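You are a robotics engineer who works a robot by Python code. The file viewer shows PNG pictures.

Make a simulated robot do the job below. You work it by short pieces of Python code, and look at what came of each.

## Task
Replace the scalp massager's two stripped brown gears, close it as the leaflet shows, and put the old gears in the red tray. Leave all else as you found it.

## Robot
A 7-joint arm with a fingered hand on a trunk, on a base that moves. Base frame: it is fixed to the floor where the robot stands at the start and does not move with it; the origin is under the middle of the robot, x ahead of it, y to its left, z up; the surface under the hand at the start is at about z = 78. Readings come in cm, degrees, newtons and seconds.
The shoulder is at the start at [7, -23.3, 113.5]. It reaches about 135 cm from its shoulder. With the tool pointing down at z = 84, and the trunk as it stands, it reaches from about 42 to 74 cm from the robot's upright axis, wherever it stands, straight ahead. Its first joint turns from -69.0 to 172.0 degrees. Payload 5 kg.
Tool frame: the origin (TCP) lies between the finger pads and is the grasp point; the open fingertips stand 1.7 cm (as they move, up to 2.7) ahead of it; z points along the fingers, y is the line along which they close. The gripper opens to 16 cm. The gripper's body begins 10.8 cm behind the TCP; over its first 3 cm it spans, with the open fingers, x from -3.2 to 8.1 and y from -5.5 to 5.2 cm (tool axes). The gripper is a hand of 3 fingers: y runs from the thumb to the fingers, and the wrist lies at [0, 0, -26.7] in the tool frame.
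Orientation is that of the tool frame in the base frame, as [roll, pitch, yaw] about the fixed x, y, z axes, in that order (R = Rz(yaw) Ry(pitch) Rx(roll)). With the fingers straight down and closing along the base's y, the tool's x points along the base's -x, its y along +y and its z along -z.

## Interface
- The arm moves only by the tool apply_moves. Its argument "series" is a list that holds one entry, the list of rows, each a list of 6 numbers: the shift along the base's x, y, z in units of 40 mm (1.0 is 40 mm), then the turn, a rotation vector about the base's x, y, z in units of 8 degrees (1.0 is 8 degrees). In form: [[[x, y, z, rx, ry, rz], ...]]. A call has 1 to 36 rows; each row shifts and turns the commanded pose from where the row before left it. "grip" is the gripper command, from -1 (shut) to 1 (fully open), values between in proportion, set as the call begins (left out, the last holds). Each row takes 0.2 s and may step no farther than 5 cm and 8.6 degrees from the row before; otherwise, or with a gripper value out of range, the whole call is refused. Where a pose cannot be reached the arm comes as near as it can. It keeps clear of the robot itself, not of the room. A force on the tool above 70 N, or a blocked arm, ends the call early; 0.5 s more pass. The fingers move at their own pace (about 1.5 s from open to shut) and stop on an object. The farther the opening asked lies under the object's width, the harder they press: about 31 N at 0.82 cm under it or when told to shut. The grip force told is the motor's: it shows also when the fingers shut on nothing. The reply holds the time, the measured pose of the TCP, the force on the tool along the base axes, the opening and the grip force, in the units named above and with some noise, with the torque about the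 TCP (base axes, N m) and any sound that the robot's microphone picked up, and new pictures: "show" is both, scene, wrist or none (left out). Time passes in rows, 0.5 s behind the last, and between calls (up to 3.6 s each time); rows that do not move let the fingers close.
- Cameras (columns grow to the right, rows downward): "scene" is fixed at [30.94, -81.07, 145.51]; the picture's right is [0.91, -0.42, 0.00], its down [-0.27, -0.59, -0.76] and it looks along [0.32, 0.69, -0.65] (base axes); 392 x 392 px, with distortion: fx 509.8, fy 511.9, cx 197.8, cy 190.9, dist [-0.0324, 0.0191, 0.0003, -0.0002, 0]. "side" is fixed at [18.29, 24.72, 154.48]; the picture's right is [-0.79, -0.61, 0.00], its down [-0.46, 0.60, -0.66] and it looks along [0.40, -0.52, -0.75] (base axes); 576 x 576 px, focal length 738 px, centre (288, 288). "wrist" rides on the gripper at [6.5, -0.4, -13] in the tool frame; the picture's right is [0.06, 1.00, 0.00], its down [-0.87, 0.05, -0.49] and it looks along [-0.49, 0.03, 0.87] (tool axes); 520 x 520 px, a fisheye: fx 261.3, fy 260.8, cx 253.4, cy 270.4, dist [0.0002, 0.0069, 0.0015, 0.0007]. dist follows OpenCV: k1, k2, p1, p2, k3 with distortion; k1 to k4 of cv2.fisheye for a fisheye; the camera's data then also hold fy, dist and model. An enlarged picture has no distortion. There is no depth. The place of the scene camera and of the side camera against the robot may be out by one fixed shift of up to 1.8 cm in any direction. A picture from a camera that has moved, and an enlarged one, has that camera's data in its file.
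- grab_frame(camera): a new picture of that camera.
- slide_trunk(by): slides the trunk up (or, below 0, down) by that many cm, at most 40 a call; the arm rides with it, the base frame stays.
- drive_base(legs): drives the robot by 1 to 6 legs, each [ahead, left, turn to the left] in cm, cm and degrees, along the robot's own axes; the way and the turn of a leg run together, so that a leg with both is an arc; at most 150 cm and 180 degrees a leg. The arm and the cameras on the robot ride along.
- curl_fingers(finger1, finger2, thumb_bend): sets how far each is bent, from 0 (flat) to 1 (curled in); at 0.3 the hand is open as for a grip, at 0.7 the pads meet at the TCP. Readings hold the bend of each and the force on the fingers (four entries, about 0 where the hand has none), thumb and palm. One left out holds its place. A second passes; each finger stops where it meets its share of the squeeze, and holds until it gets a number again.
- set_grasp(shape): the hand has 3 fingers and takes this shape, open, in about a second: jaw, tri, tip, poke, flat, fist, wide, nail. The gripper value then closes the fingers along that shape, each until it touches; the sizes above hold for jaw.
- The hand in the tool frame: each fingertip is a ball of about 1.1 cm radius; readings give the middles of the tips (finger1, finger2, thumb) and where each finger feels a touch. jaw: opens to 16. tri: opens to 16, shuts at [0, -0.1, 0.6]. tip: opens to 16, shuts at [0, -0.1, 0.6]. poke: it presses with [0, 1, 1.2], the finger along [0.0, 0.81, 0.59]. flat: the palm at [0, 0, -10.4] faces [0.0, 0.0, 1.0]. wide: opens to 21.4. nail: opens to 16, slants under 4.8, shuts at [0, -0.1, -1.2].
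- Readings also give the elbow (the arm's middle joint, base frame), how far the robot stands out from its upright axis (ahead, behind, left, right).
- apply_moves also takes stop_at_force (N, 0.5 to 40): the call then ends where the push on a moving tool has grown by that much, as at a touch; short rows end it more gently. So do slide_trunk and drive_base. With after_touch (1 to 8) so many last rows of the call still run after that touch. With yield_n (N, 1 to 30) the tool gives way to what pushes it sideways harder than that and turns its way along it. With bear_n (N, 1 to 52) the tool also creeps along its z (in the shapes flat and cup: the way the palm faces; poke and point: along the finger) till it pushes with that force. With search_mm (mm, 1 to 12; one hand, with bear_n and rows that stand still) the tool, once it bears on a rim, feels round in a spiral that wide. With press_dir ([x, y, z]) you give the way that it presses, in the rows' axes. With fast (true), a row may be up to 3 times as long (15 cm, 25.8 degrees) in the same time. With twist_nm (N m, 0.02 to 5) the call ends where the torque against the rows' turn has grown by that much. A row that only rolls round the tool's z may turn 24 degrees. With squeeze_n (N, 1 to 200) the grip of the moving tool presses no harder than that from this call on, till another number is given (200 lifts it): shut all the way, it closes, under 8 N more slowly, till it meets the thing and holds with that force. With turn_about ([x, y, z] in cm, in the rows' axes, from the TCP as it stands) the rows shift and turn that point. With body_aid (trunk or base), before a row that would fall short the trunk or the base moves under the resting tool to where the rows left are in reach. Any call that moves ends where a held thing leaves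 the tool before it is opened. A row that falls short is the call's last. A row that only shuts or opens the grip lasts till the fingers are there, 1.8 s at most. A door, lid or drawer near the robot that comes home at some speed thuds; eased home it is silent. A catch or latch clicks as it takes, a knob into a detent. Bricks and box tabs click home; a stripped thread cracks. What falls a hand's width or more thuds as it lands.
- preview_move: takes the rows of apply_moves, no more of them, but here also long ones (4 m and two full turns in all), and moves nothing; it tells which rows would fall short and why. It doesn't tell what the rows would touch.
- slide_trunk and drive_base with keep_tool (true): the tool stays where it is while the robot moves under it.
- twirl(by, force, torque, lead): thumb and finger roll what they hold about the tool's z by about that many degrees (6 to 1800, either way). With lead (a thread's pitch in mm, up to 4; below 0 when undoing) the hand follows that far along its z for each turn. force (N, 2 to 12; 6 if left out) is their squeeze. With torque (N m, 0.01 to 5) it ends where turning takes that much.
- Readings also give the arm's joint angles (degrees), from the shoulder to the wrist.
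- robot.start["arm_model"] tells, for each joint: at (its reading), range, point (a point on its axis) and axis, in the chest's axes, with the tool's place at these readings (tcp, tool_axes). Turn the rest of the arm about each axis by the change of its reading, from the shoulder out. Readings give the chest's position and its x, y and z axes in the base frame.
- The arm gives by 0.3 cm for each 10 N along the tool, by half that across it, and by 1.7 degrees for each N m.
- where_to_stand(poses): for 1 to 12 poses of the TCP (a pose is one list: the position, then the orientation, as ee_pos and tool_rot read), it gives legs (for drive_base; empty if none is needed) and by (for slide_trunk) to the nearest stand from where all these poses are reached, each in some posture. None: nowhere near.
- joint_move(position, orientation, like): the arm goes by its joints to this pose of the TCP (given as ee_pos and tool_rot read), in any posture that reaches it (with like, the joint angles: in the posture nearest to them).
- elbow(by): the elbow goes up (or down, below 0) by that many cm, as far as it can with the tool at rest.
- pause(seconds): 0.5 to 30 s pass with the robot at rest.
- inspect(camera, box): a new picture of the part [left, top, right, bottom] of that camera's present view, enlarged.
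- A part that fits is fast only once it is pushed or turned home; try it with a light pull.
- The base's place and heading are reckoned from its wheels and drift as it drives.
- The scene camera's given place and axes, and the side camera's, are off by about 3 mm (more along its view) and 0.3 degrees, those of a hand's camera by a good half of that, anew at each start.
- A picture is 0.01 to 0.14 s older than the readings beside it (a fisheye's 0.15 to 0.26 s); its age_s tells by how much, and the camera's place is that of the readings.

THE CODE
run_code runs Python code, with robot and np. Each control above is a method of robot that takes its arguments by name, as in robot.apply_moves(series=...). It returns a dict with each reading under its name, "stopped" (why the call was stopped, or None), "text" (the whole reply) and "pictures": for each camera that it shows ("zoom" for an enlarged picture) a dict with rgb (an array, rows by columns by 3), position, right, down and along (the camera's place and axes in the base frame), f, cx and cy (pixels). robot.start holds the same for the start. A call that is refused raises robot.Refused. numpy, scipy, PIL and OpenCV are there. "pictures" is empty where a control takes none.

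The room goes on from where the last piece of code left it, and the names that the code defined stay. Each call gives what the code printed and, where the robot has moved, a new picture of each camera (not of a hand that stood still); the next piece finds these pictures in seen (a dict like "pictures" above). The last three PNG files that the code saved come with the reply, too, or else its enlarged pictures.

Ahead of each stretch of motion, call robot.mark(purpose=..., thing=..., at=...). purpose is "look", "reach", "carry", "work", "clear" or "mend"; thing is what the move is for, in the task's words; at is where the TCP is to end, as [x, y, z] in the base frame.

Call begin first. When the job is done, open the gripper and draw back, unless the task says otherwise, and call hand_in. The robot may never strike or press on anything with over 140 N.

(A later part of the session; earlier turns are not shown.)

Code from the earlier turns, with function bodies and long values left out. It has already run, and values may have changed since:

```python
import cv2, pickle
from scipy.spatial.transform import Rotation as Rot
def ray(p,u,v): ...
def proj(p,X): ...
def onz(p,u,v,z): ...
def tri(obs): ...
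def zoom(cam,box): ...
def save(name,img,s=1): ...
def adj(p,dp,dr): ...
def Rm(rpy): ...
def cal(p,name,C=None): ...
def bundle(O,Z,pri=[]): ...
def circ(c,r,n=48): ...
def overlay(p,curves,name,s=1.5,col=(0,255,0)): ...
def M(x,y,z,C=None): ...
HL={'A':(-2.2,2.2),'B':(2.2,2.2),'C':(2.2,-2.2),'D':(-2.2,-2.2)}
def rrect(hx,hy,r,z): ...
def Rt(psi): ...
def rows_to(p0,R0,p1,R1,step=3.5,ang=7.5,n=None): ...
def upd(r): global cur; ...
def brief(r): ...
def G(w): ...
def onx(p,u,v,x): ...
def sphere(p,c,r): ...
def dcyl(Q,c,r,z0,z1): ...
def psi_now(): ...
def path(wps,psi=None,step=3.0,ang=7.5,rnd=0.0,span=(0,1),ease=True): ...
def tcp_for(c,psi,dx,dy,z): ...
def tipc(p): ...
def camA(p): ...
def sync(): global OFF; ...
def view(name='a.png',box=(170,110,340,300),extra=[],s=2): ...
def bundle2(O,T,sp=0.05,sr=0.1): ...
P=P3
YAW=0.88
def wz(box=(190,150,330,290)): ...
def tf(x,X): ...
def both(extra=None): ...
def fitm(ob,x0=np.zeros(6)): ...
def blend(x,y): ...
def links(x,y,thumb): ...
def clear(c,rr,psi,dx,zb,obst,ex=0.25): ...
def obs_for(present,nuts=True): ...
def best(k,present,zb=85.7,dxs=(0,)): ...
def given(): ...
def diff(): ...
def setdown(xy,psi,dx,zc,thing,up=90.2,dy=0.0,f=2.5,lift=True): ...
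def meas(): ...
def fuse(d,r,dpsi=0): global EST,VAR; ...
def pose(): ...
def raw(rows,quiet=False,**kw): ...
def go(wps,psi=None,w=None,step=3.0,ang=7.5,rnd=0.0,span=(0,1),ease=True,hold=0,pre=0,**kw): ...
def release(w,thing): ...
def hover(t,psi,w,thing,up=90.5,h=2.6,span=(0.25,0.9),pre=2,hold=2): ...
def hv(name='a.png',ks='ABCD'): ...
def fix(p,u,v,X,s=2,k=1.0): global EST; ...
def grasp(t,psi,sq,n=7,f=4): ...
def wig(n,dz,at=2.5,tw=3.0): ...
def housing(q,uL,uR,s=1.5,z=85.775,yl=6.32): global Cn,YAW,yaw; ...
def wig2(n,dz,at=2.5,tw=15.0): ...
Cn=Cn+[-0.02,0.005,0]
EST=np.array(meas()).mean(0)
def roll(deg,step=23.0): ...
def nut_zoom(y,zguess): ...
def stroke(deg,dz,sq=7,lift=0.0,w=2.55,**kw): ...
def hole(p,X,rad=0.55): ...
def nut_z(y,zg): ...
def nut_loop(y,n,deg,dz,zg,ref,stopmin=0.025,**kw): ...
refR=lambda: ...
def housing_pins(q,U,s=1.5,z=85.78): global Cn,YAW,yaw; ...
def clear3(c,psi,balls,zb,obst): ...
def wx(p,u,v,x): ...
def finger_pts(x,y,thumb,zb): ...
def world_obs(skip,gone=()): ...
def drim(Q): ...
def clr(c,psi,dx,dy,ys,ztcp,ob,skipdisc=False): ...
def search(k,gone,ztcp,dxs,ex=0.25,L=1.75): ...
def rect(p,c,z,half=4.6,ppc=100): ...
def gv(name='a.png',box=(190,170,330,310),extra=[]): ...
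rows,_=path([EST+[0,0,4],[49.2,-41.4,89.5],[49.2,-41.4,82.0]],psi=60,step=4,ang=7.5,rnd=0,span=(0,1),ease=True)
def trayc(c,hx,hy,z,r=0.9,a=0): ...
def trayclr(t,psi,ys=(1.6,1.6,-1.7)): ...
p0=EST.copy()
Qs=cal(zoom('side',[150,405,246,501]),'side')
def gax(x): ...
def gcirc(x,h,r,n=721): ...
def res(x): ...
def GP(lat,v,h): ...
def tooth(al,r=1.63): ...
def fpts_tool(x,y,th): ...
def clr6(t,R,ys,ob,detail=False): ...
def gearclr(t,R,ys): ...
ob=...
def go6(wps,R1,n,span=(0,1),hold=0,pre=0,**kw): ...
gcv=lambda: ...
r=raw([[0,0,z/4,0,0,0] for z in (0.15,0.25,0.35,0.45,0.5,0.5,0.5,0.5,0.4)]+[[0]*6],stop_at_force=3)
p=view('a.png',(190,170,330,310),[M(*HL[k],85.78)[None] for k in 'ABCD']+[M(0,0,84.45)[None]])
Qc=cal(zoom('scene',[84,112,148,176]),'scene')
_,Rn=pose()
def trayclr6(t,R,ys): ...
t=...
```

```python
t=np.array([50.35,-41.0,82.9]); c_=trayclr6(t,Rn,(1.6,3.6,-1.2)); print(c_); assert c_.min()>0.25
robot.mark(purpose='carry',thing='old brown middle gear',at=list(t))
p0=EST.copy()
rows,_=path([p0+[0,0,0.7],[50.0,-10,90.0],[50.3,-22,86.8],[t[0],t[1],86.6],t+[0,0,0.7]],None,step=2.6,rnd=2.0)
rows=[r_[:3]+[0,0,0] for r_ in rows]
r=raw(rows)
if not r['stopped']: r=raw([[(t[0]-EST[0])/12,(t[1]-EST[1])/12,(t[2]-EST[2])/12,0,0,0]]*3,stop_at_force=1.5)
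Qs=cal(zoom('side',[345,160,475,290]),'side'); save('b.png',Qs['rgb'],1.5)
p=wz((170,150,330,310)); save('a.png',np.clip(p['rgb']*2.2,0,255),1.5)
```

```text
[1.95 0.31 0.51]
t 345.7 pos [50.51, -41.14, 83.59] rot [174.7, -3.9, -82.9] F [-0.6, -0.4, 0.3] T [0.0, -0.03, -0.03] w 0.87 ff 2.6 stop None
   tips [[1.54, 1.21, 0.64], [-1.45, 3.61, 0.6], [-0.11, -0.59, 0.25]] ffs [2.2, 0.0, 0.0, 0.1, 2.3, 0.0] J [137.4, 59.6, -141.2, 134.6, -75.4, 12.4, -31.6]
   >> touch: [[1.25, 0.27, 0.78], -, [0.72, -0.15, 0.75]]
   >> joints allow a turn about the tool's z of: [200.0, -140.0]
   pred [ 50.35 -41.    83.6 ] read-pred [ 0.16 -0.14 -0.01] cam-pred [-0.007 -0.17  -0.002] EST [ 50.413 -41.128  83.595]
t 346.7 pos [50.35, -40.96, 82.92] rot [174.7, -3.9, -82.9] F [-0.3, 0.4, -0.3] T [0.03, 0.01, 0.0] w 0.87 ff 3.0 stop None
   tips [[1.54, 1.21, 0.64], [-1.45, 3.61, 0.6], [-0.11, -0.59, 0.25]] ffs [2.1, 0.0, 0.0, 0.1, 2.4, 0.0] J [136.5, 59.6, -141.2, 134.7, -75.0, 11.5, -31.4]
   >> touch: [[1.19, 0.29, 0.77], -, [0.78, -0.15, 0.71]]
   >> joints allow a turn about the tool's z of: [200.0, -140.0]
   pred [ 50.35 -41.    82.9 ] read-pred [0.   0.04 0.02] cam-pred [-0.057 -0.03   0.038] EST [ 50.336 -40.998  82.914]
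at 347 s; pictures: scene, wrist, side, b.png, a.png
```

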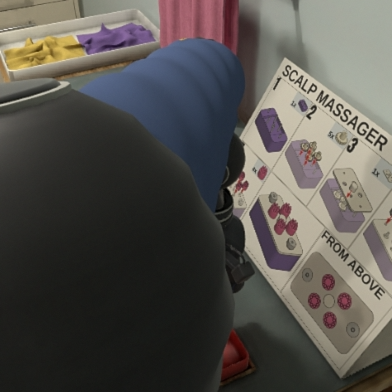

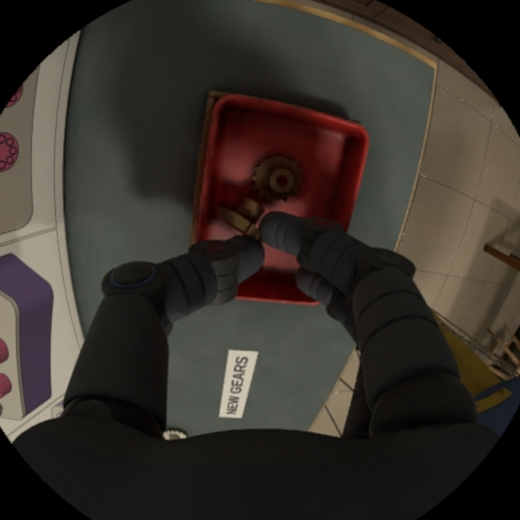

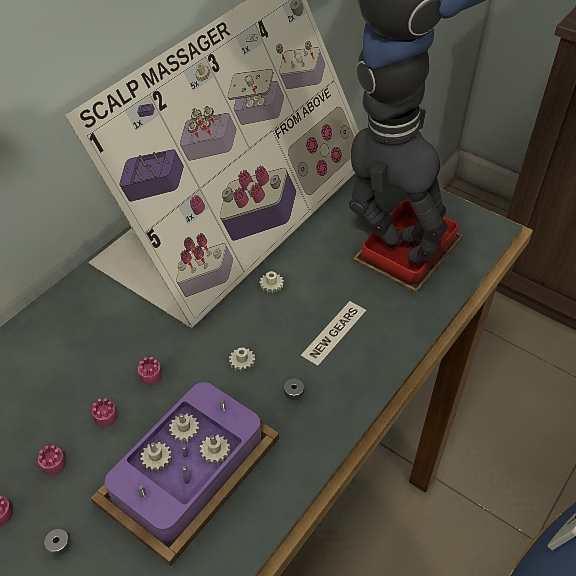

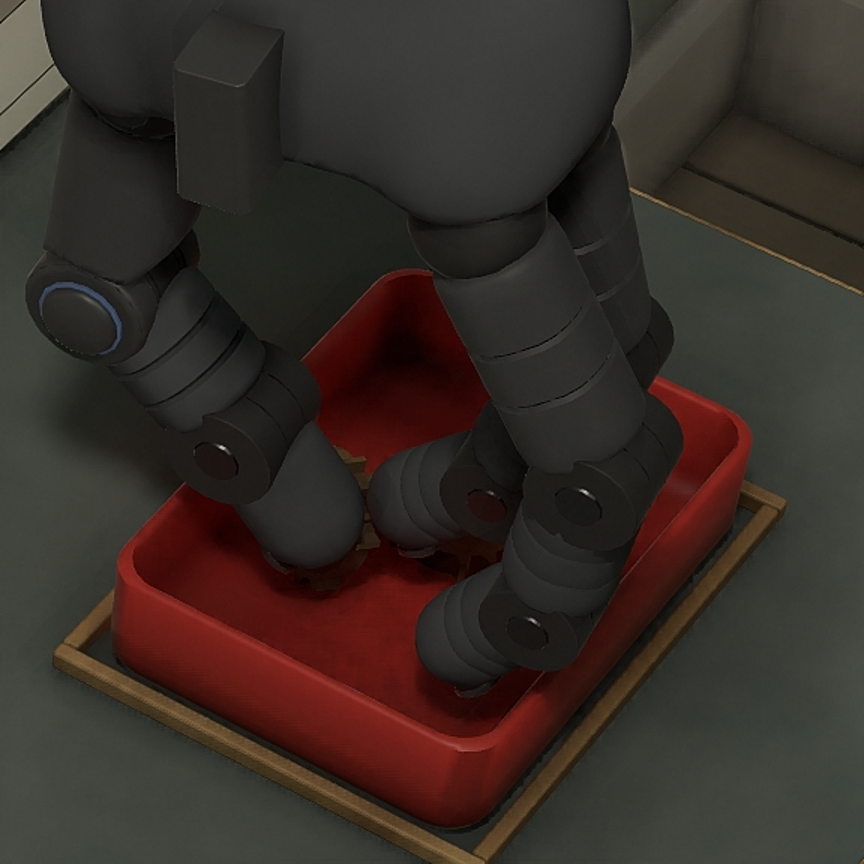

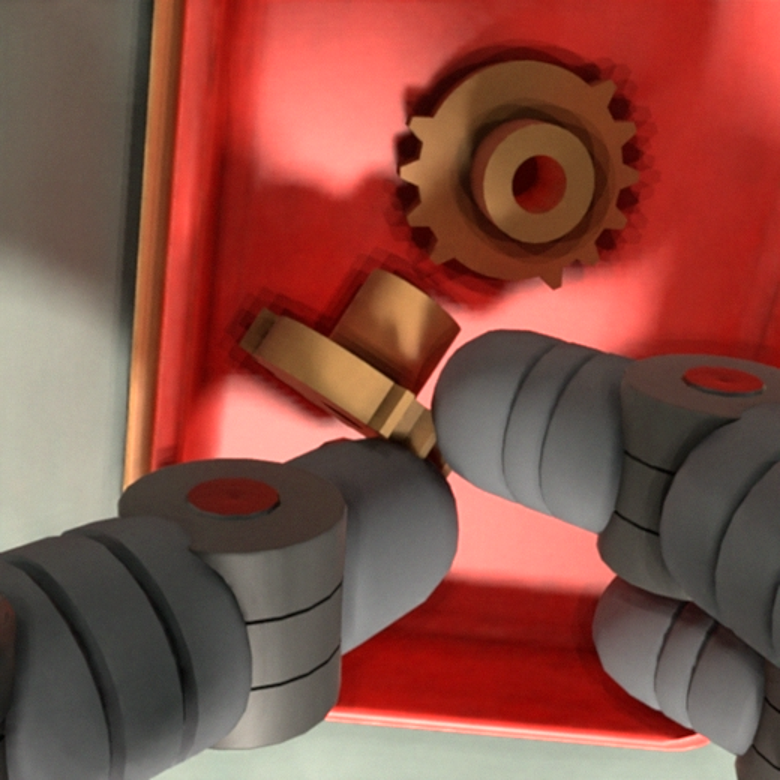

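```python
q=cal(zoom('side',[120,380,250,510]),'side'); overlay(q,[M(*HL[k],85.78)[None] for k in 'ABCD']+[M(0,0,84.45)[None]],'c.png',1.5)
q1=cal(zoom('side',[194,310,290,406]),'side'); q2=cal(zoom('side',[224,234,320,330]),'side')
print(P)
def phase(p,c,z):
    t=np.radians(np.arange(720)/2); im=p['rgb'].astype(np.float32).mean(2); out=[]
    W=np.stack([c[0]+1.53*np.cos(t),c[1]+1.53*np.sin(t),np.full(720,z)],1); uv=(proj(p,W)-0.5).astype(np.float32)
    v=cv2.remap(im,uv[:,0][None],uv[:,1][None],cv2.INTER_LINEAR)[0]; v=v-v.mean()
    return [(n,round(float(abs(F)),1),round(float(np.degrees(np.angle(F))/n%(360/n)),1)) for n in (14,15,16,17,18,20) for F in [(v*np.exp(1j*n*t)).mean()]]
for k in 'BCD': print(k,phase(q,M(*HL[k],0),83.37))
print('g1',phase(q1,P['g1'],79.77)); print('g2',phase(q2,P['g2'],79.77))
save('b.png',np.hstack([rect(q1,P['g1'],79.77,2.2),rect(q2,P['g2'],79.77,2.2)]))
save('a.png',rect(q,Cn,83.37))
for z in (86.3,86.1,85.9):
    res_=[]
    for psi in np.arange(-60,285,2.):
        R=Rt(psi); t=M(0,0,z)-R.apply([0,0.5,0])
        c1=[a for a,b in clr6(t,R,(1.05,1.05,-1.15),ob)]; c2=[a for a,b in clr6(t,R,(1.35,1.7,-1.45),ob)]
        res_.append((psi,min(c1),min(c2)))
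    v=np.array(res_); s_=v[:,1:].min(1); print(z,[tuple(map(float,v[i])) for i in range(len(v)) if s_[i]>=s_[i-1] and s_[i]>s_[(i+1)%len(v)] and s_[i]>s_.max()-0.2])
```

```text
{'nutL': array([50.511,  6.833, 85.767]), 'nutR': array([50.721, -5.819, 85.786]), 'knob': array([50.593,  0.489, 85.848]), 'g1': array([ 55.458, -14.486,  81.008]), 'g2': array([ 60.466, -26.654,  81.008]), 'lab1': array([ 50.221, -19.604,  79.179]), 'lab2': array([ 47.603, -19.615,  79.22 ]), 'lab3': array([ 47.771, -30.671,  79.199]), 'lab4': array([ 50.363, -30.619,  79.222]), 'hA': array([48.376,  2.675, 86.956]), 'hB': array([52.758,  2.723, 87.012]), 'hC': array([52.842, -1.665, 87.013]), 'hD': array([48.438, -1.728, 86.99 ]), 'f1': array([1.505, 2.608, 0.572]), 'f2': array([-1.546,  2.599,  0.57 ]), 'th': array([ 0.008, -2.689,  0.523]), 'ring': array([ 1.394, -6.132, -5.269]), 'tdip': array([ 1.214, -3.867, -1.778]), 'fpip': array([ 2.637,  5.813, -5.164]), 'fdip': array([ 2.609,  4.49 , -1.254])}
B [(14, 2.9, 2.9), (15, 7.4, 20.8), (16, 21.7, 7.3), (17, 6.5, 7.9), (18, 1.3, 9.5), (20, 1.5, 8.8)]
C [(14, 2.3, 3.2), (15, 2.4, 1.7), (16, 23.5, 9.4), (17, 1.0, 3.8), (18, 0.7, 15.8), (20, 1.4, 8.7)]
D [(14, 2.9, 24.1), (15, 4.3, 23.9), (16, 20.9, 7.3), (17, 2.1, 0.7), (18, 1.8, 13.7), (20, 0.8, 7.5)]
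g1 [(14, 2.1, 3.6), (15, 2.2, 19.3), (16, 22.1, 9.3), (17, 1.7, 12.2), (18, 1.1, 12.6), (20, 1.5, 6.8)]
g2 [(14, 3.4, 15.3), (15, 1.9, 11.5), (16, 19.0, 19.1), (17, 1.6, 10.9), (18, 2.5, 2.4), (20, 1.6, 14.8)]
86.3 [(-60.0, 0.08, -0.13), (-24.0, 0.12, -0.09), (22.0, 0.12, 0.03), (66.0, 0.12, -0.09), (112.0, 0.12, 0.03), (156.0, 0.12, -0.09), (202.0, 0.12, 0.03), (246.0, 0.12, -0.09)]
86.1 [(-60.0, -0.01, -0.22), (-26.0, -0.01, -0.2), (24.0, 0.08, -0.08), (64.0, -0.01, -0.2), (114.0, 0.09, -0.08), (154.0, -0.01, -0.2), (204.0, 0.08, -0.08), (244.0, -0.01, -0.2)]
85.9 [(-60.0, -0.1, -0.29), (-26.0, -0.09, -0.33), (26.0, -0.01, -0.19), (64.0, -0.09, -0.33), (116.0, -0.01, -0.19), (154.0, -0.09, -0.33), (206.0, -0.01, -0.19), (244.0, -0.09, -0.33)]
at 347 s; pictures: c.png, b.png, a.png
```

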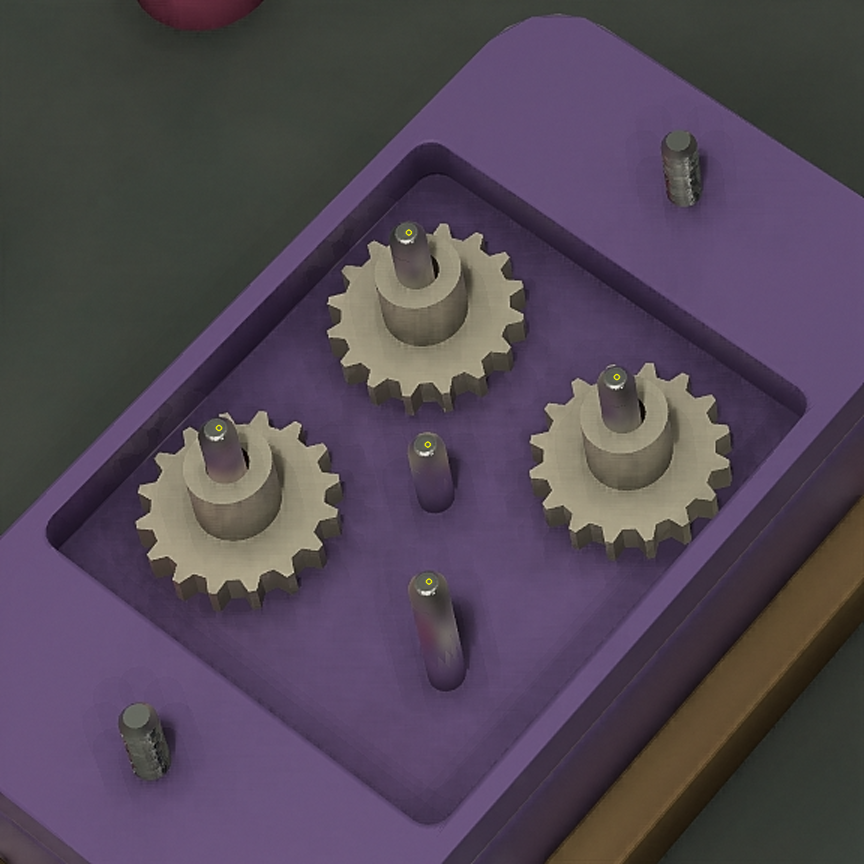

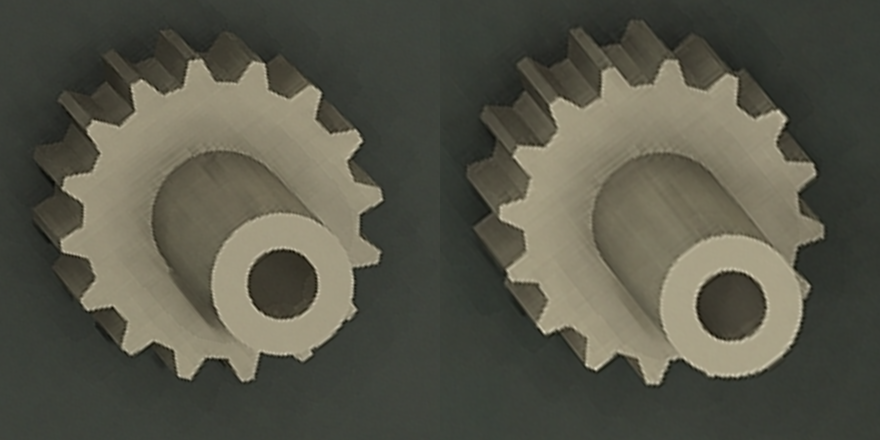

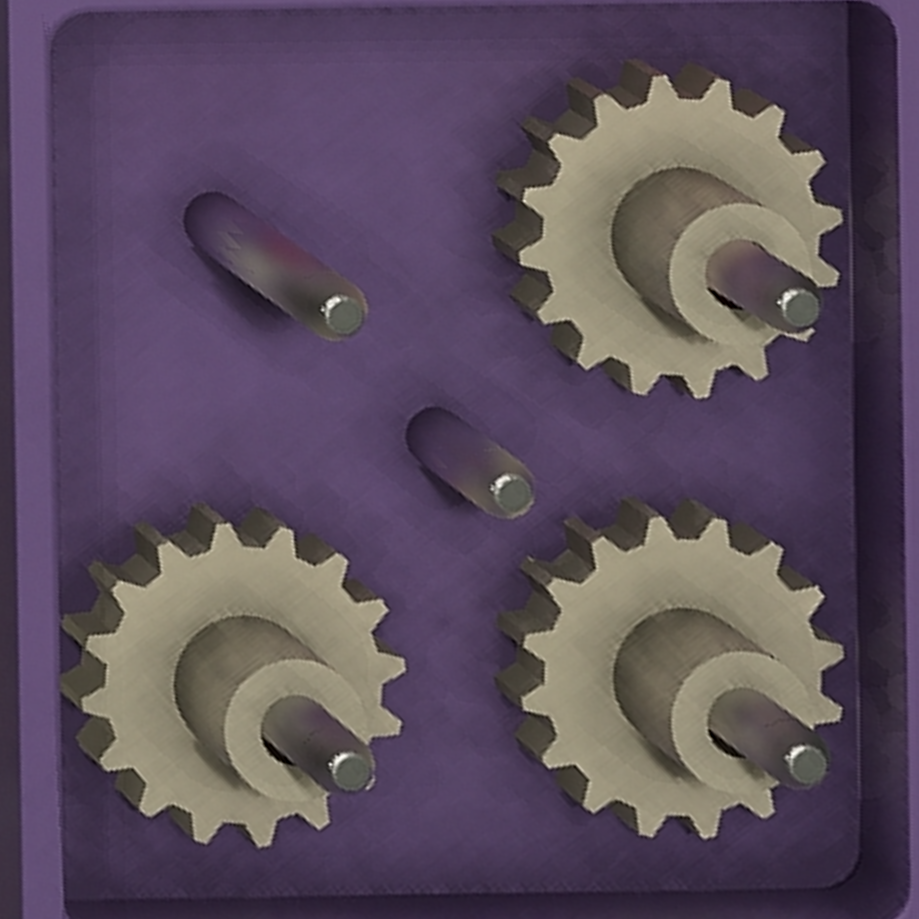

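```python
housing_pins(q,dict(A=(427,582),B=(216,428),C=(407,232),D=(616,377)))
for z in (86.2,86.0):
  for psi in (108,111,114,117,120):
    R=Rt(psi+YAW); t=M(0,0,z)-R.apply([0,0.5,0])
    print(z,psi,[[a for a,b in clr6(t,R,ys,ob)] for ys in ((1.05,1.05,-1.15),(1.3,1.3,-1.35),(1.7,1.7,-1.55),(2.2,2.2,-1.8))])
R=Rt(114+YAW); print(clr6(M(0,0,86.0)-R.apply([0,0.5,0]),R,(1.3,1.3,-1.35),ob))
```

```text
[50.584  0.518  0.   ] 0.8632821601552689 [ 0.006 -0.006 -0.013 -0.011 -0.006  0.006  0.013  0.011 -0.005]
86.2 108 [[0.08, 0.05, 0.27], [-0.08, 0.0, 0.18], [-0.32, -0.03, 0.09], [-0.64, 0.01, 0.02]]
86.2 111 [[0.13, 0.08, 0.2], [-0.02, 0.06, 0.1], [-0.26, 0.05, -0.01], [-0.57, 0.12, -0.1]]
86.2 114 [[0.19, 0.13, 0.13], [0.05, 0.11, 0.01], [-0.19, 0.12, -0.1], [-0.48, 0.23, -0.22]]
86.2 117 [[0.27, 0.17, 0.07], [0.12, 0.16, -0.06], [-0.12, 0.19, -0.18], [-0.4, 0.34, -0.32]]
86.2 120 [[0.35, 0.2, 0.02], [0.2, 0.22, -0.12], [-0.03, 0.27, -0.26], [-0.29, 0.46, -0.42]]
86.0 108 [[-0.08, -0.0, 0.21], [-0.23, -0.04, 0.12], [-0.48, -0.03, 0.05], [-0.75, 0.01, -0.01]]
86.0 111 [[-0.02, 0.05, 0.13], [-0.18, 0.03, 0.02], [-0.42, 0.05, -0.06], [-0.72, 0.12, -0.13]]
86.0 114 [[0.05, 0.09, 0.06], [-0.11, 0.1, -0.06], [-0.35, 0.12, -0.17], [-0.64, 0.23, -0.26]]
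86.0 117 [[0.12, 0.15, -0.01], [-0.03, 0.16, -0.14], [-0.26, 0.19, -0.26], [-0.53, 0.34, -0.37]]
86.0 120 [[0.2, 0.2, -0.06], [0.06, 0.22, -0.21], [-0.16, 0.27, -0.35], [-0.41, 0.46, -0.48]]
[(-0.11, ((-2.2, -2.2), 0.27)), (0.1, ((-2.2, 2.2), 0.27)), (-0.06, ((2.2, 2.2), 0.27))]
at 347 s; pictures: none, as the robot has not moved
```

```python
ps_=cal(robot.start['pictures']['side'],'side'); pc_=cal(robot.start['pictures']['scene'],'scene')
try:
    for a,b in (((192,325),(206,200)),((67,112),(284,58)),((369,157),(352,376))): print(tri([(ps_,*a),(pc_,*b)]))
except Exception as ex: print('ERR',ex)
save('a.png',np.hstack([ps_['rgb'][:392],pc_['rgb']]),1.4)
```

```text
(array([ 63.802, -14.647,  79.536]), [0.22, 0.22])
(array([ 78.45 , -14.299, 106.09 ]), [0.156, 0.156])
(array([ 65.346, -57.05 ,  79.729]), [0.565, 0.565])
at 347 s; pictures: a.png
```

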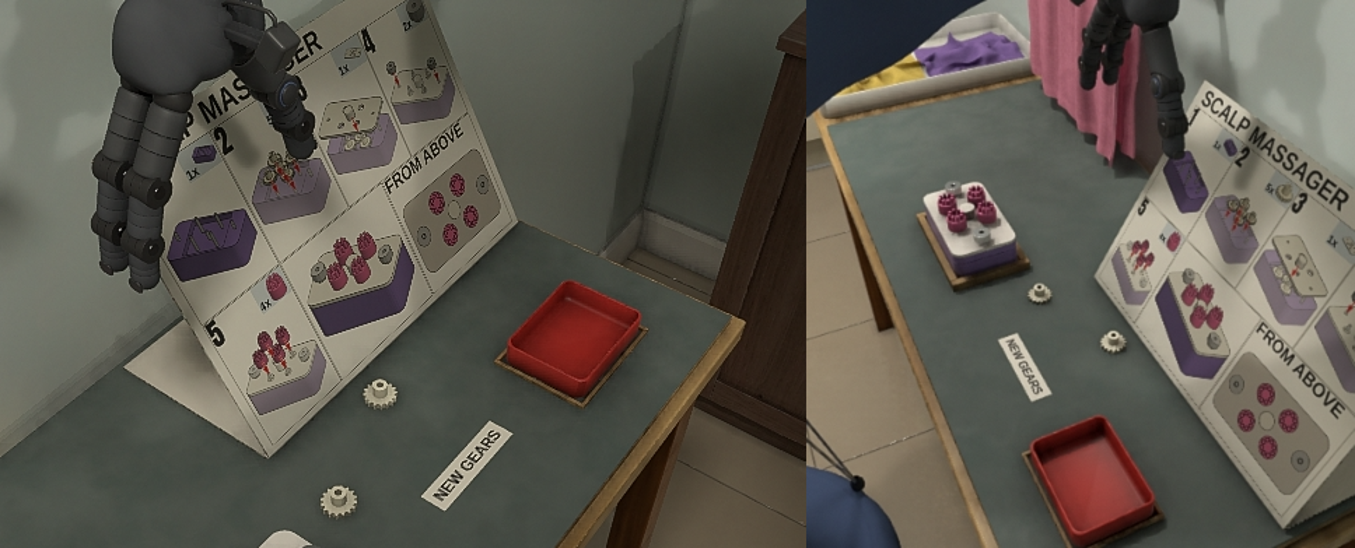

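```python
robot.mark(purpose='clear',thing='old brown middle gear',at=[EST[0],EST[1],86])
r=raw([[0]*6]*3+[[0,0,0.5/4,0,0,0],[0,0,1.0/4,0,0,0]],grip=G(0.6),squeeze_n=200)
print(r['finger forces'])
if r['stopped']: r=raw([[0,0,0.5/4,0,0,0],[0,0,1.0/4,0,0,0]])
assert max(r['finger forces'])<0.25
psi2=151.1; t2=tcp_for(P['g2'],psi2,0,0.45,81.68); p0=EST.copy()
robot.mark(purpose='reach',thing='new gear',at=list(t2))
r=go([p0+[0,0,2.6],[t2[0]-1.0,t2[1]-1.2,87.0],t2+[0,0,3.0],t2+[0,0,2.2]],psi2,w=1.3,step=2.6,ang=7.5,rnd=1.8,span=(0.1,0.8),hold=2)
g2c=lambda:[circ(np.r_[P['g2'][:2],80.98],0.7),circ(np.r_[P['g2'][:2],80.98],0.35)]
p=view('a.png',(190,170,330,310),g2c())
Qs=cal(zoom('side',[345,180,475,310]),'side'); save('b.png',Qs['rgb'],1.2)
```

```text
t 348.2 pos [50.29, -40.83, 84.37] rot [174.7, -3.9, -82.9] F [0.2, -0.5, -0.6] T [-0.03, -0.01, -0.01] w 0.44 ff 0.1 stop None
   tips [[1.51, 1.29, 0.64], [-1.52, 1.45, 0.6], [0.05, -1.47, 0.52]] ffs [0.0, 0.0, 0.1, 0.0, 0.1, 0.1] J [137.8, 59.6, -140.4, 134.8, -76.1, 13.2, -31.4]
   >> joints allow a turn about the tool's z of: [200.0, -140.0]
   pred [ 50.336 -40.998  84.414] read-pred [-0.046  0.168 -0.044] cam-pred [-0.004  0.037  0.094] EST [ 50.327 -40.959  84.423]
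[0.0, 0.0, 0.1, 0.0, 0.1, 0.1]
t 351.3 pos [60.89, -26.31, 84.01] rot [-179.8, 0.2, -28.9] F [-0.4, -0.1, 0.1] T [-0.03, 0.0, 0.0] w 1.18 ff 0.1 stop None
   tips [[1.52, 1.7, 0.65], [-1.48, 1.75, 0.67], [0.01, -1.91, 0.47]] ffs [0.0, 0.1, 0.1, 0.0, 0.0, 0.0] J [124.3, 46.2, -126.5, 127.2, -68.0, 12.0, -75.3]
   >> mean force: [0.39, 0.06, -0.19]
   >> joints allow a turn about the tool's z of: [250.0, -90.0]
   pred [ 60.684 -26.26   83.88 ] read-pred [ 0.206 -0.05   0.13 ] cam-pred [ 0.08  -0.23   0.031] EST [ 60.785 -26.36   83.937]
at 351 s; pictures: scene, wrist, side, a.png, b.png
```

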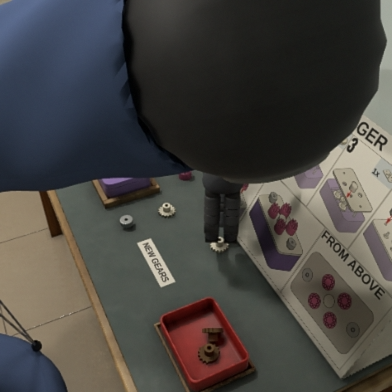

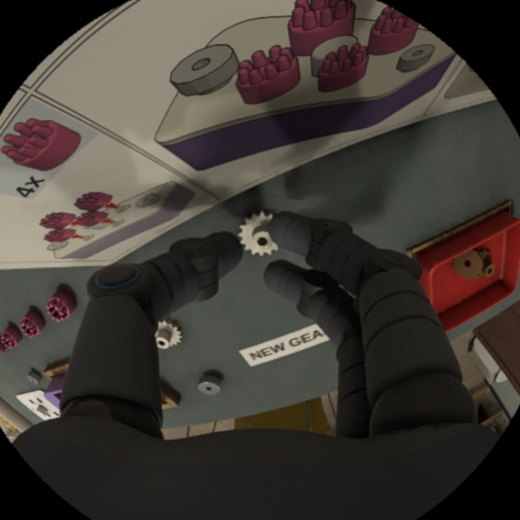

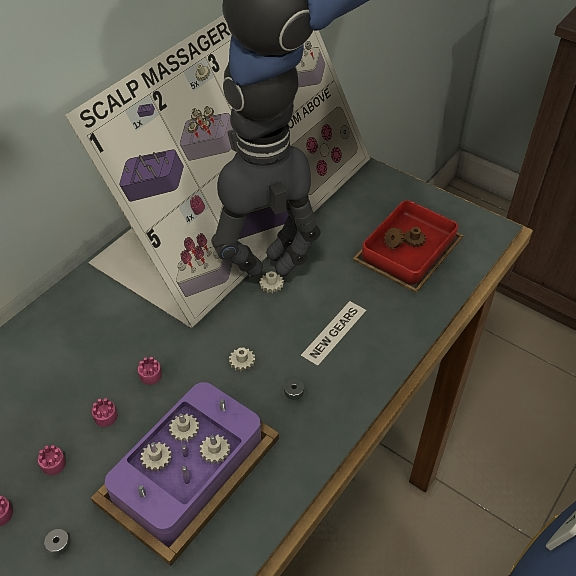

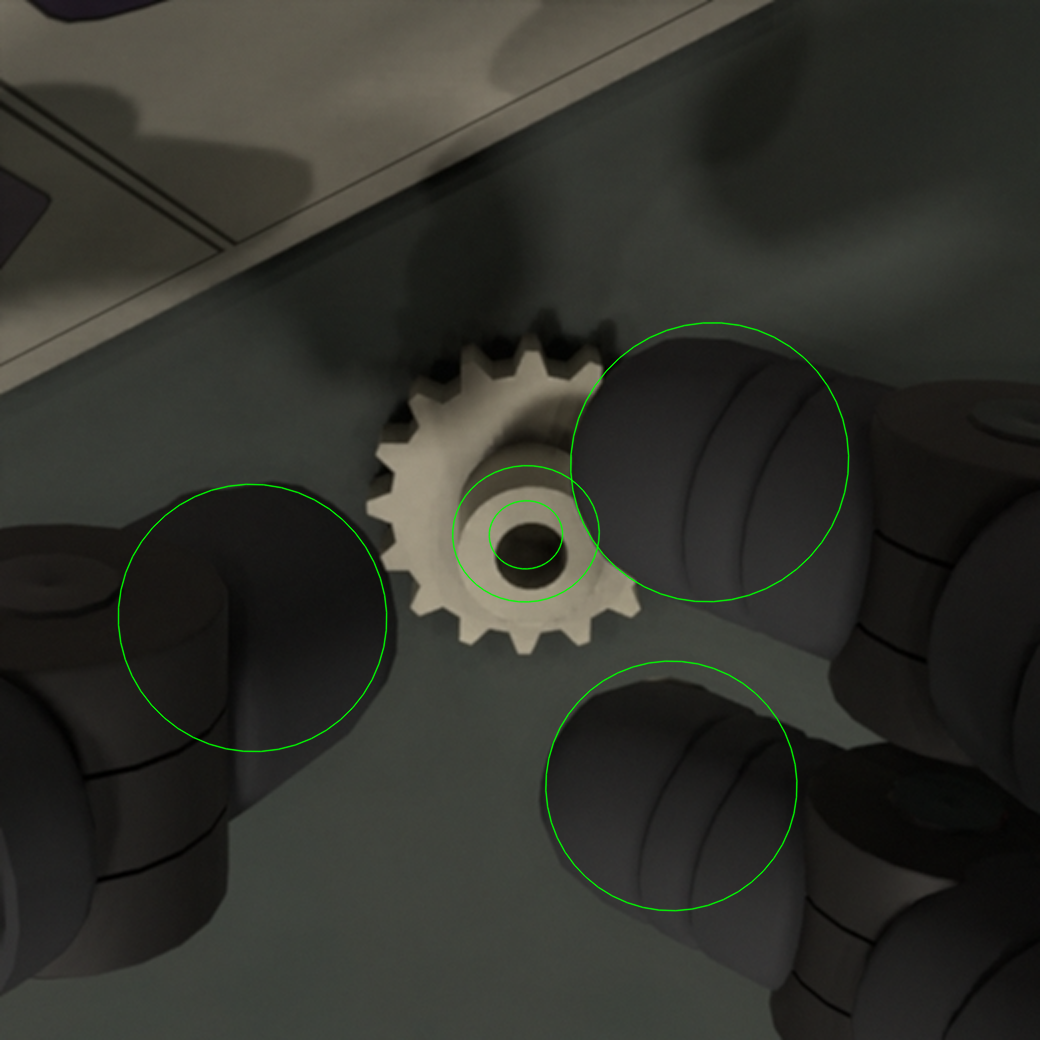

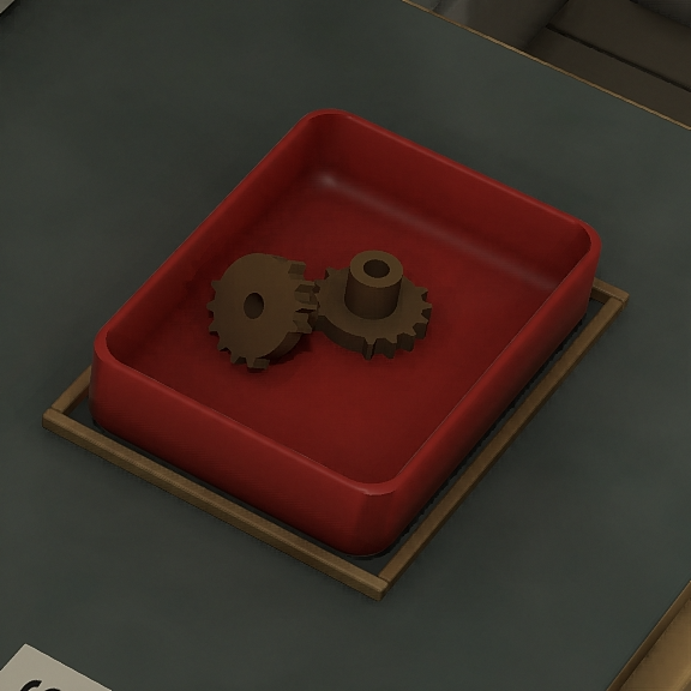

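```python
fix(p,531,556,np.r_[P['g2'][:2],80.98])
r=go([t2+[0,0,1.5],t2],psi2,step=0.5,ease=False,span=(0,0.3),stop_at_force=2,hold=2)
p=view('a.png',(190,170,330,310),g2c())
Qs=cal(zoom('side',[224,226,320,322]),'side'); overlay(dict(Qs,rgb=np.clip(Qs['rgb']*1.7,0,255)),tipc(dict(Qs,ee=p['ee'],R=p['R'],tips=p['tips']))+g2c(),'b.png',1.7)
Qc=cal(zoom('scene',[196,216,244,264]),'scene'); overlay(dict(Qc,rgb=np.clip(Qc['rgb']*1.7,0,255)),tipc(dict(Qc,ee=p['ee'],R=p['R'],tips=p['tips']))+g2c(),'c.png',2.2)
```

```text
fix [ 0.217 -0.045  0.   ]
t 353.1 pos [60.56, -26.08, 81.66] rot [-179.9, 0.3, -28.9] F [-0.6, 0.2, 1.2] T [0.01, -0.02, -0.01] w 1.16 ff 0.0 stop stopped in row 7: the force on the tool changed by as much as was asked; the commanded pose now lies on the row's line, as far along as the tool got
   tips [[1.49, 1.73, 0.59], [-1.48, 1.75, 0.67], [0.01, -1.91, 0.47]] ffs [1.0, 0.0, 0.0, 0.1, 0.0, 0.0] J [122.1, 46.1, -126.8, 127.5, -67.2, 9.8, -74.8]
   >> mean force: [-0.12, -0.62, 0.78]
   >> touch: [[1.15, 1.47, 1.79], -, -]
   >> joints allow a turn about the tool's z of: [240.0, -100.0]
   >> stopped in row 7: the force on the tool changed by as much as was asked; the commanded pose now lies on the row's line, as far along as the tool got
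   pred [ 60.684 -26.26   81.68 ] read-pred [-0.124  0.18  -0.02 ] cam-pred [-0.331  0.181 -0.036] EST [ 60.458 -26.215  81.652]
at 353 s; pictures: scene, wrist, side, a.png, b.png, c.png
```

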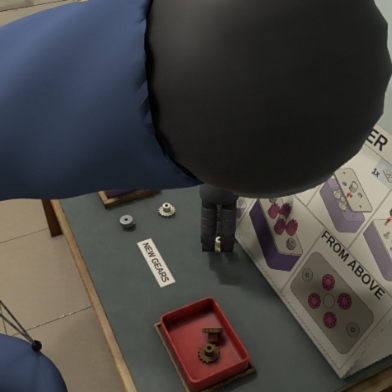

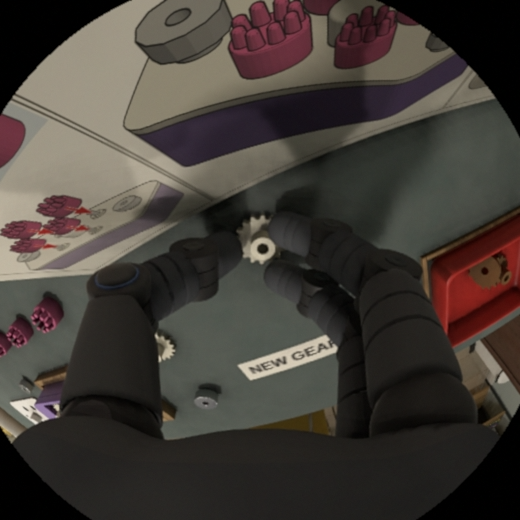

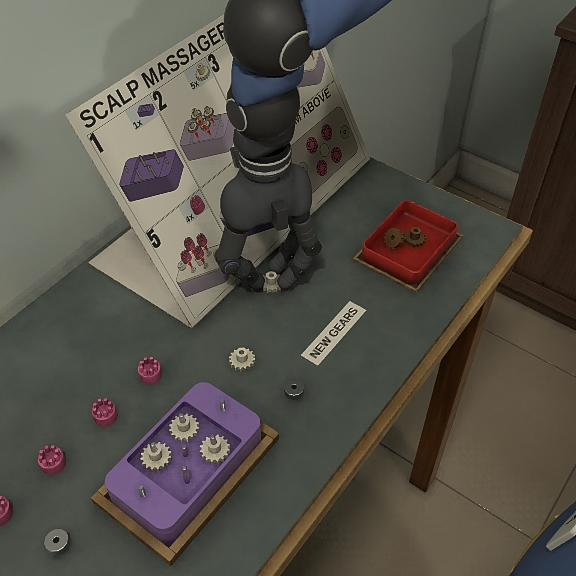

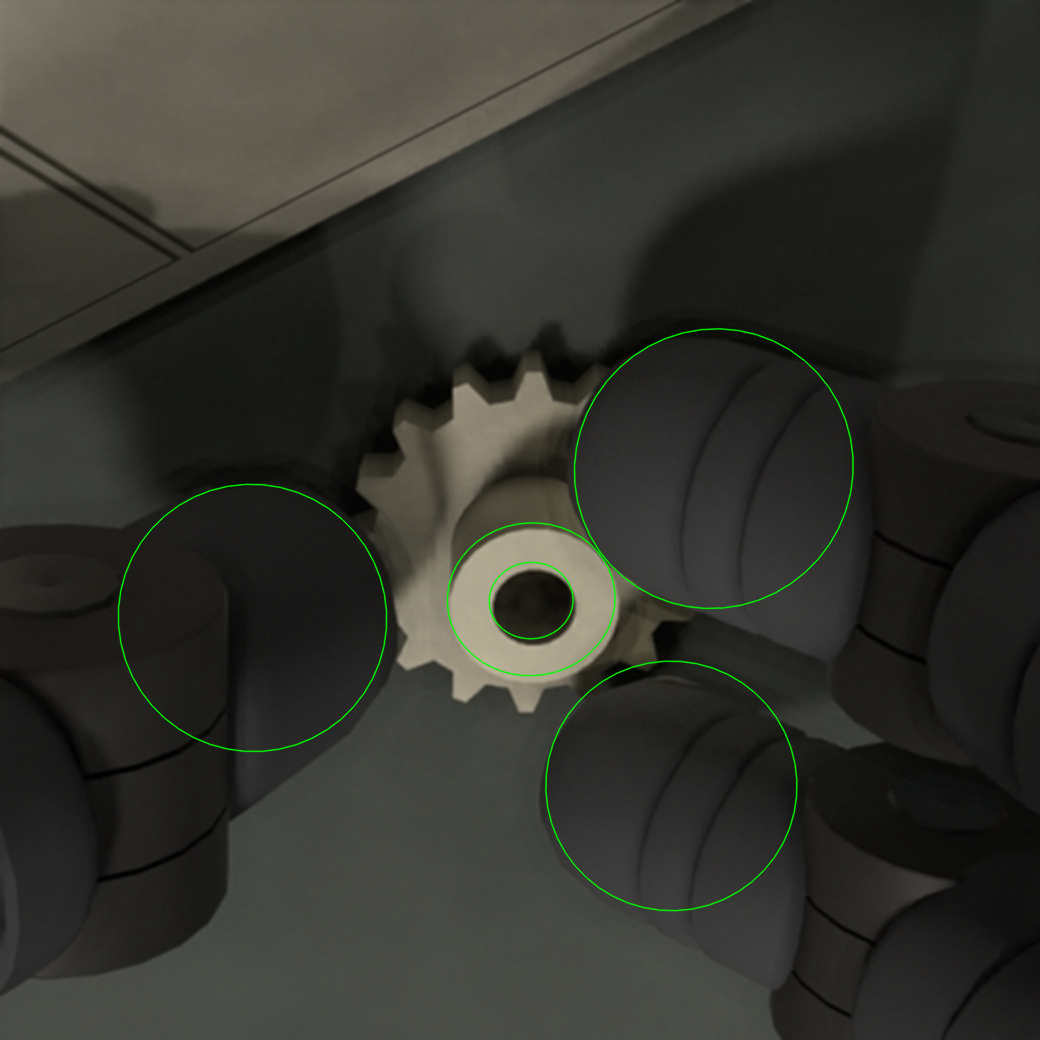

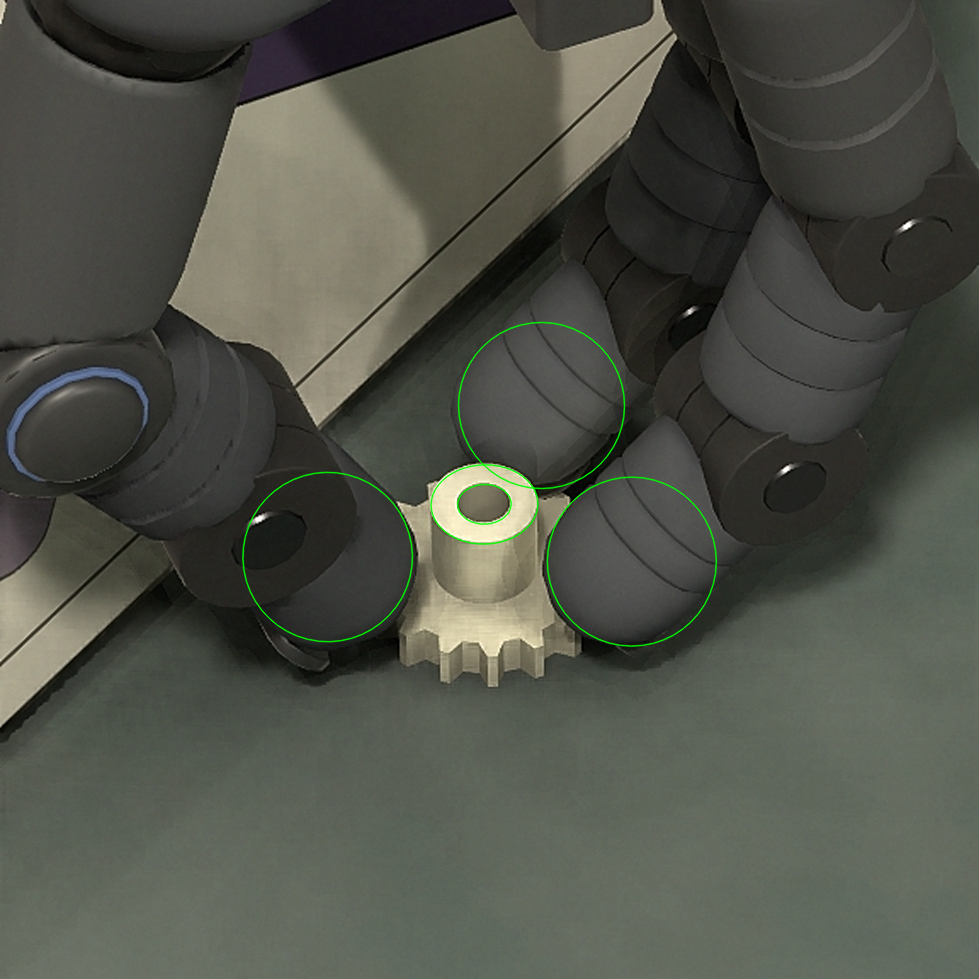

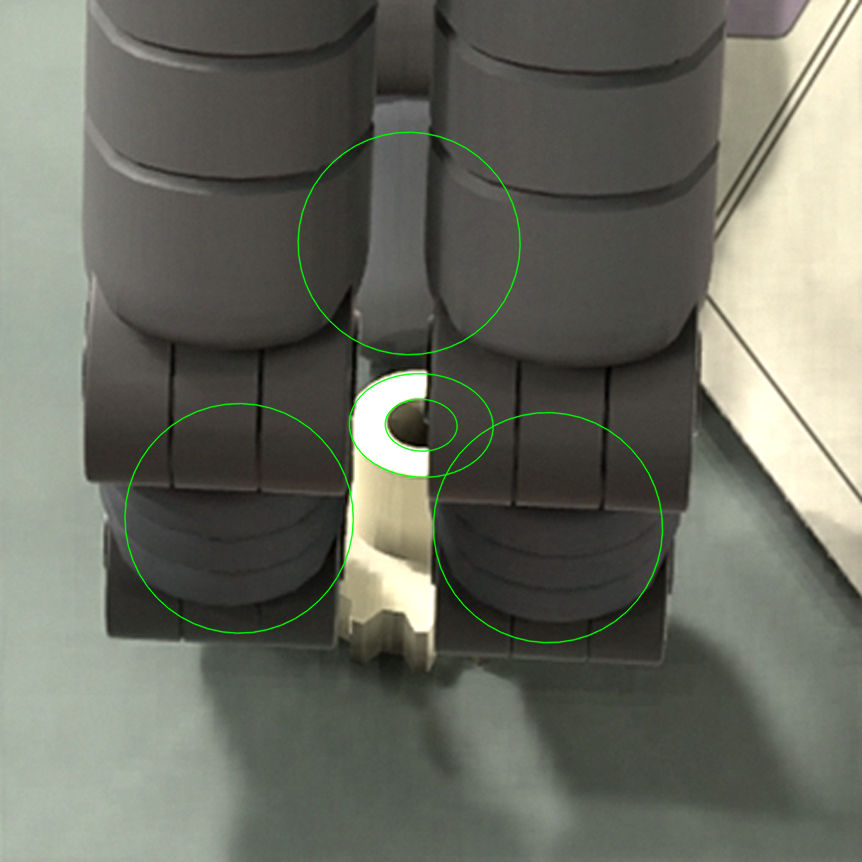

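```python
fix(p,534,607,np.r_[P['g2'][:2],80.98]); print(Rt(psi2).inv().apply(np.r_[P['g2'][:2],80.98]-EST))
d=(t2-EST)*0.8; d[2]=0.03
r=raw([list(np.r_[d/4,0,0,0])]+[[0]*6],quiet=True)
r=raw([[0]*6]*6,grip=-1,squeeze_n=4)
p=view('a.png',(190,170,330,310),g2c())
Qs=cal(zoom('side',[224,226,320,322]),'side'); overlay(dict(Qs,rgb=np.clip(Qs['rgb']*1.7,0,255)),g2c(),'b.png',1.7)
```

```text
fix [ 0.06  -0.001  0.   ]
[0.167 0.408 0.672]
t 355.5 pos [60.64, -26.07, 81.79] rot [-179.8, 0.3, -28.9] F [0.4, 0.4, 0.2] T [0.01, -0.01, 0.01] w 0.3 ff 3.6 stop None
   tips [[1.5, 1.27, 0.6], [-1.47, 0.84, 0.5], [-0.03, -1.26, 0.4]] ffs [2.3, 0.2, 0.0, 0.0, 2.5, 0.0] J [122.1, 46.1, -126.8, 127.3, -67.2, 9.8, -75.0]
   >> mean force: [-0.26, -0.1, 1.15]
   >> touch: [[0.81, 0.92, 0.83], -, [0.23, -0.27, 0.51]]
   >> joints allow a turn about the tool's z of: [250.0, -100.0]
   pred [ 60.644 -26.233  81.692] read-pred [-0.004  0.163  0.098] cam-pred [ 0.009 -0.056 -0.029] EST [ 60.645 -26.221  81.705]
at 356 s; pictures: scene, wrist, side, a.png, b.png
```

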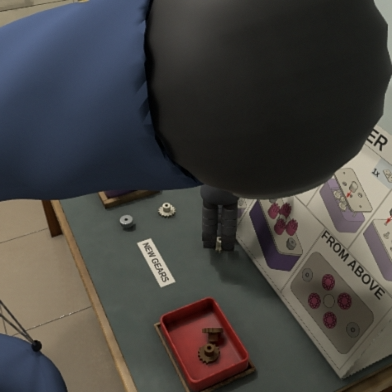

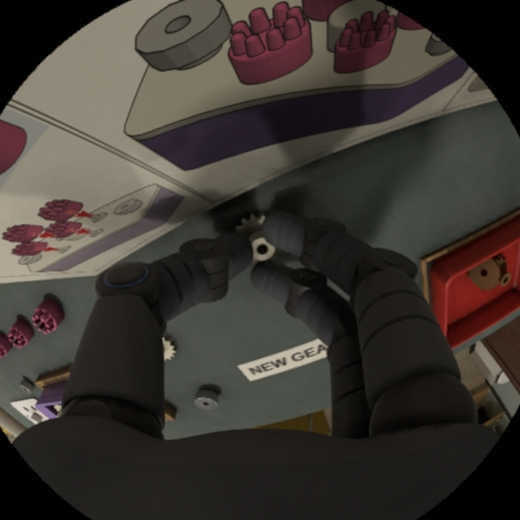

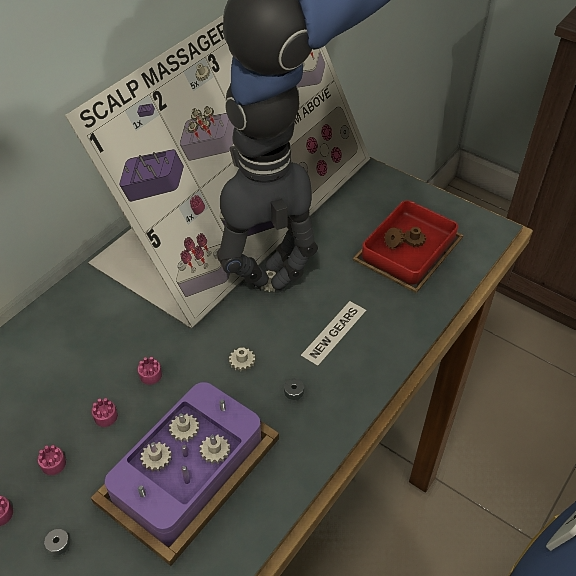

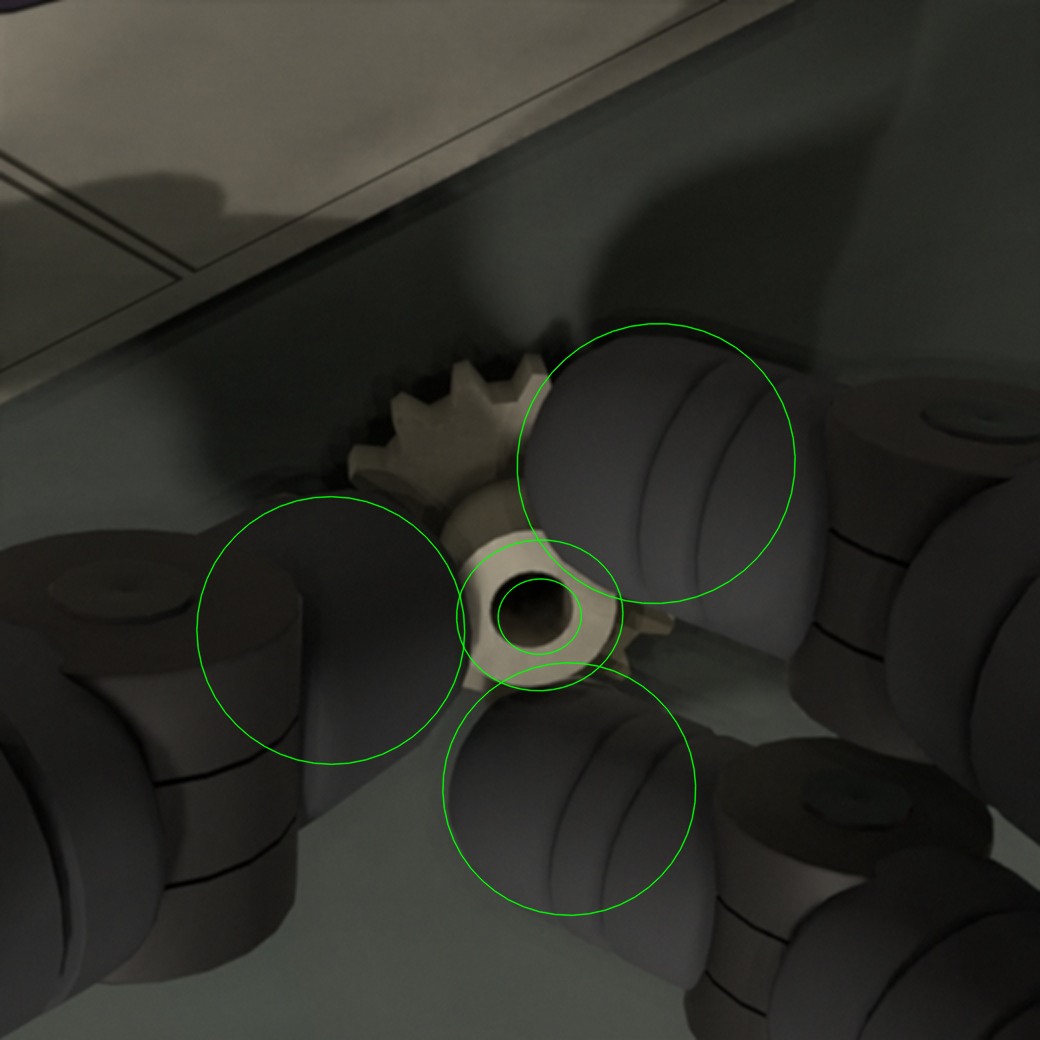

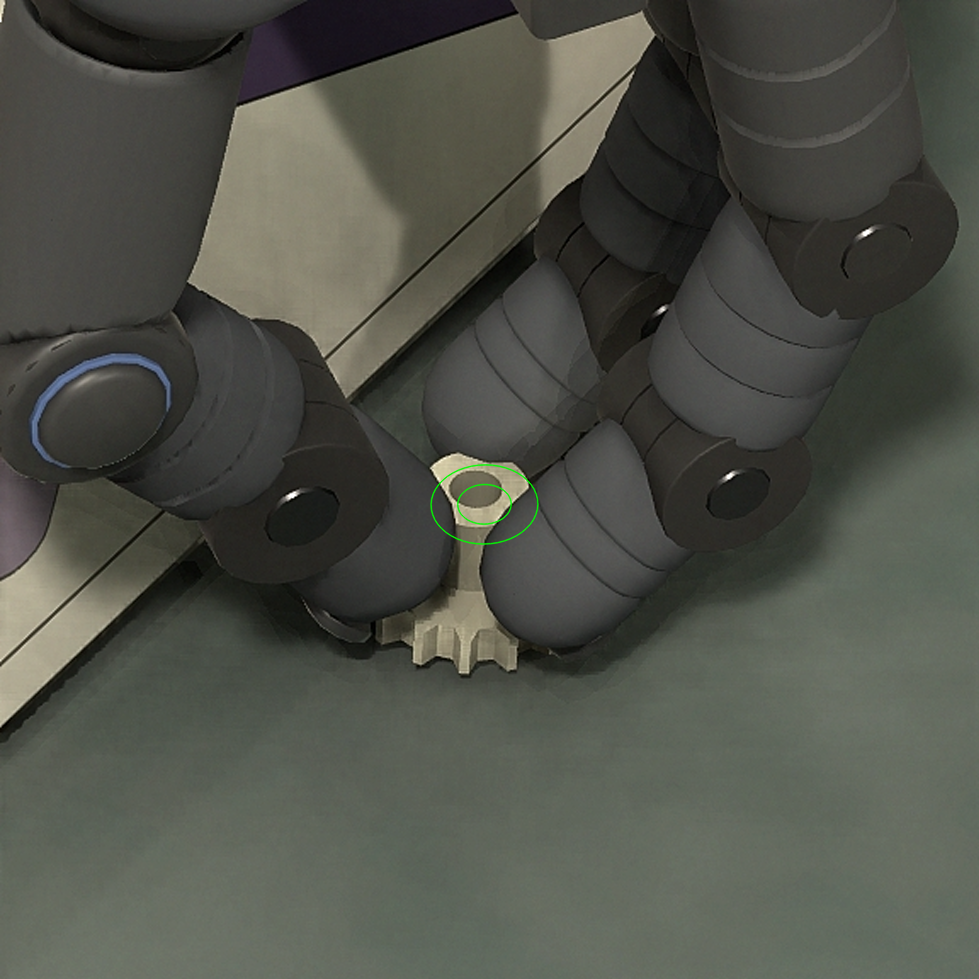

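```python
pw=wz((220,195,300,275)); save('a.png',np.clip(pw['rgb']*2.0,0,255),2)
Qs=cal(zoom('side',[246,256,294,304]),'side'); save('b.png',np.clip(Qs['rgb']*1.9,0,255),1.7)
```

```text
at 356 s; pictures: a.png, b.png
```

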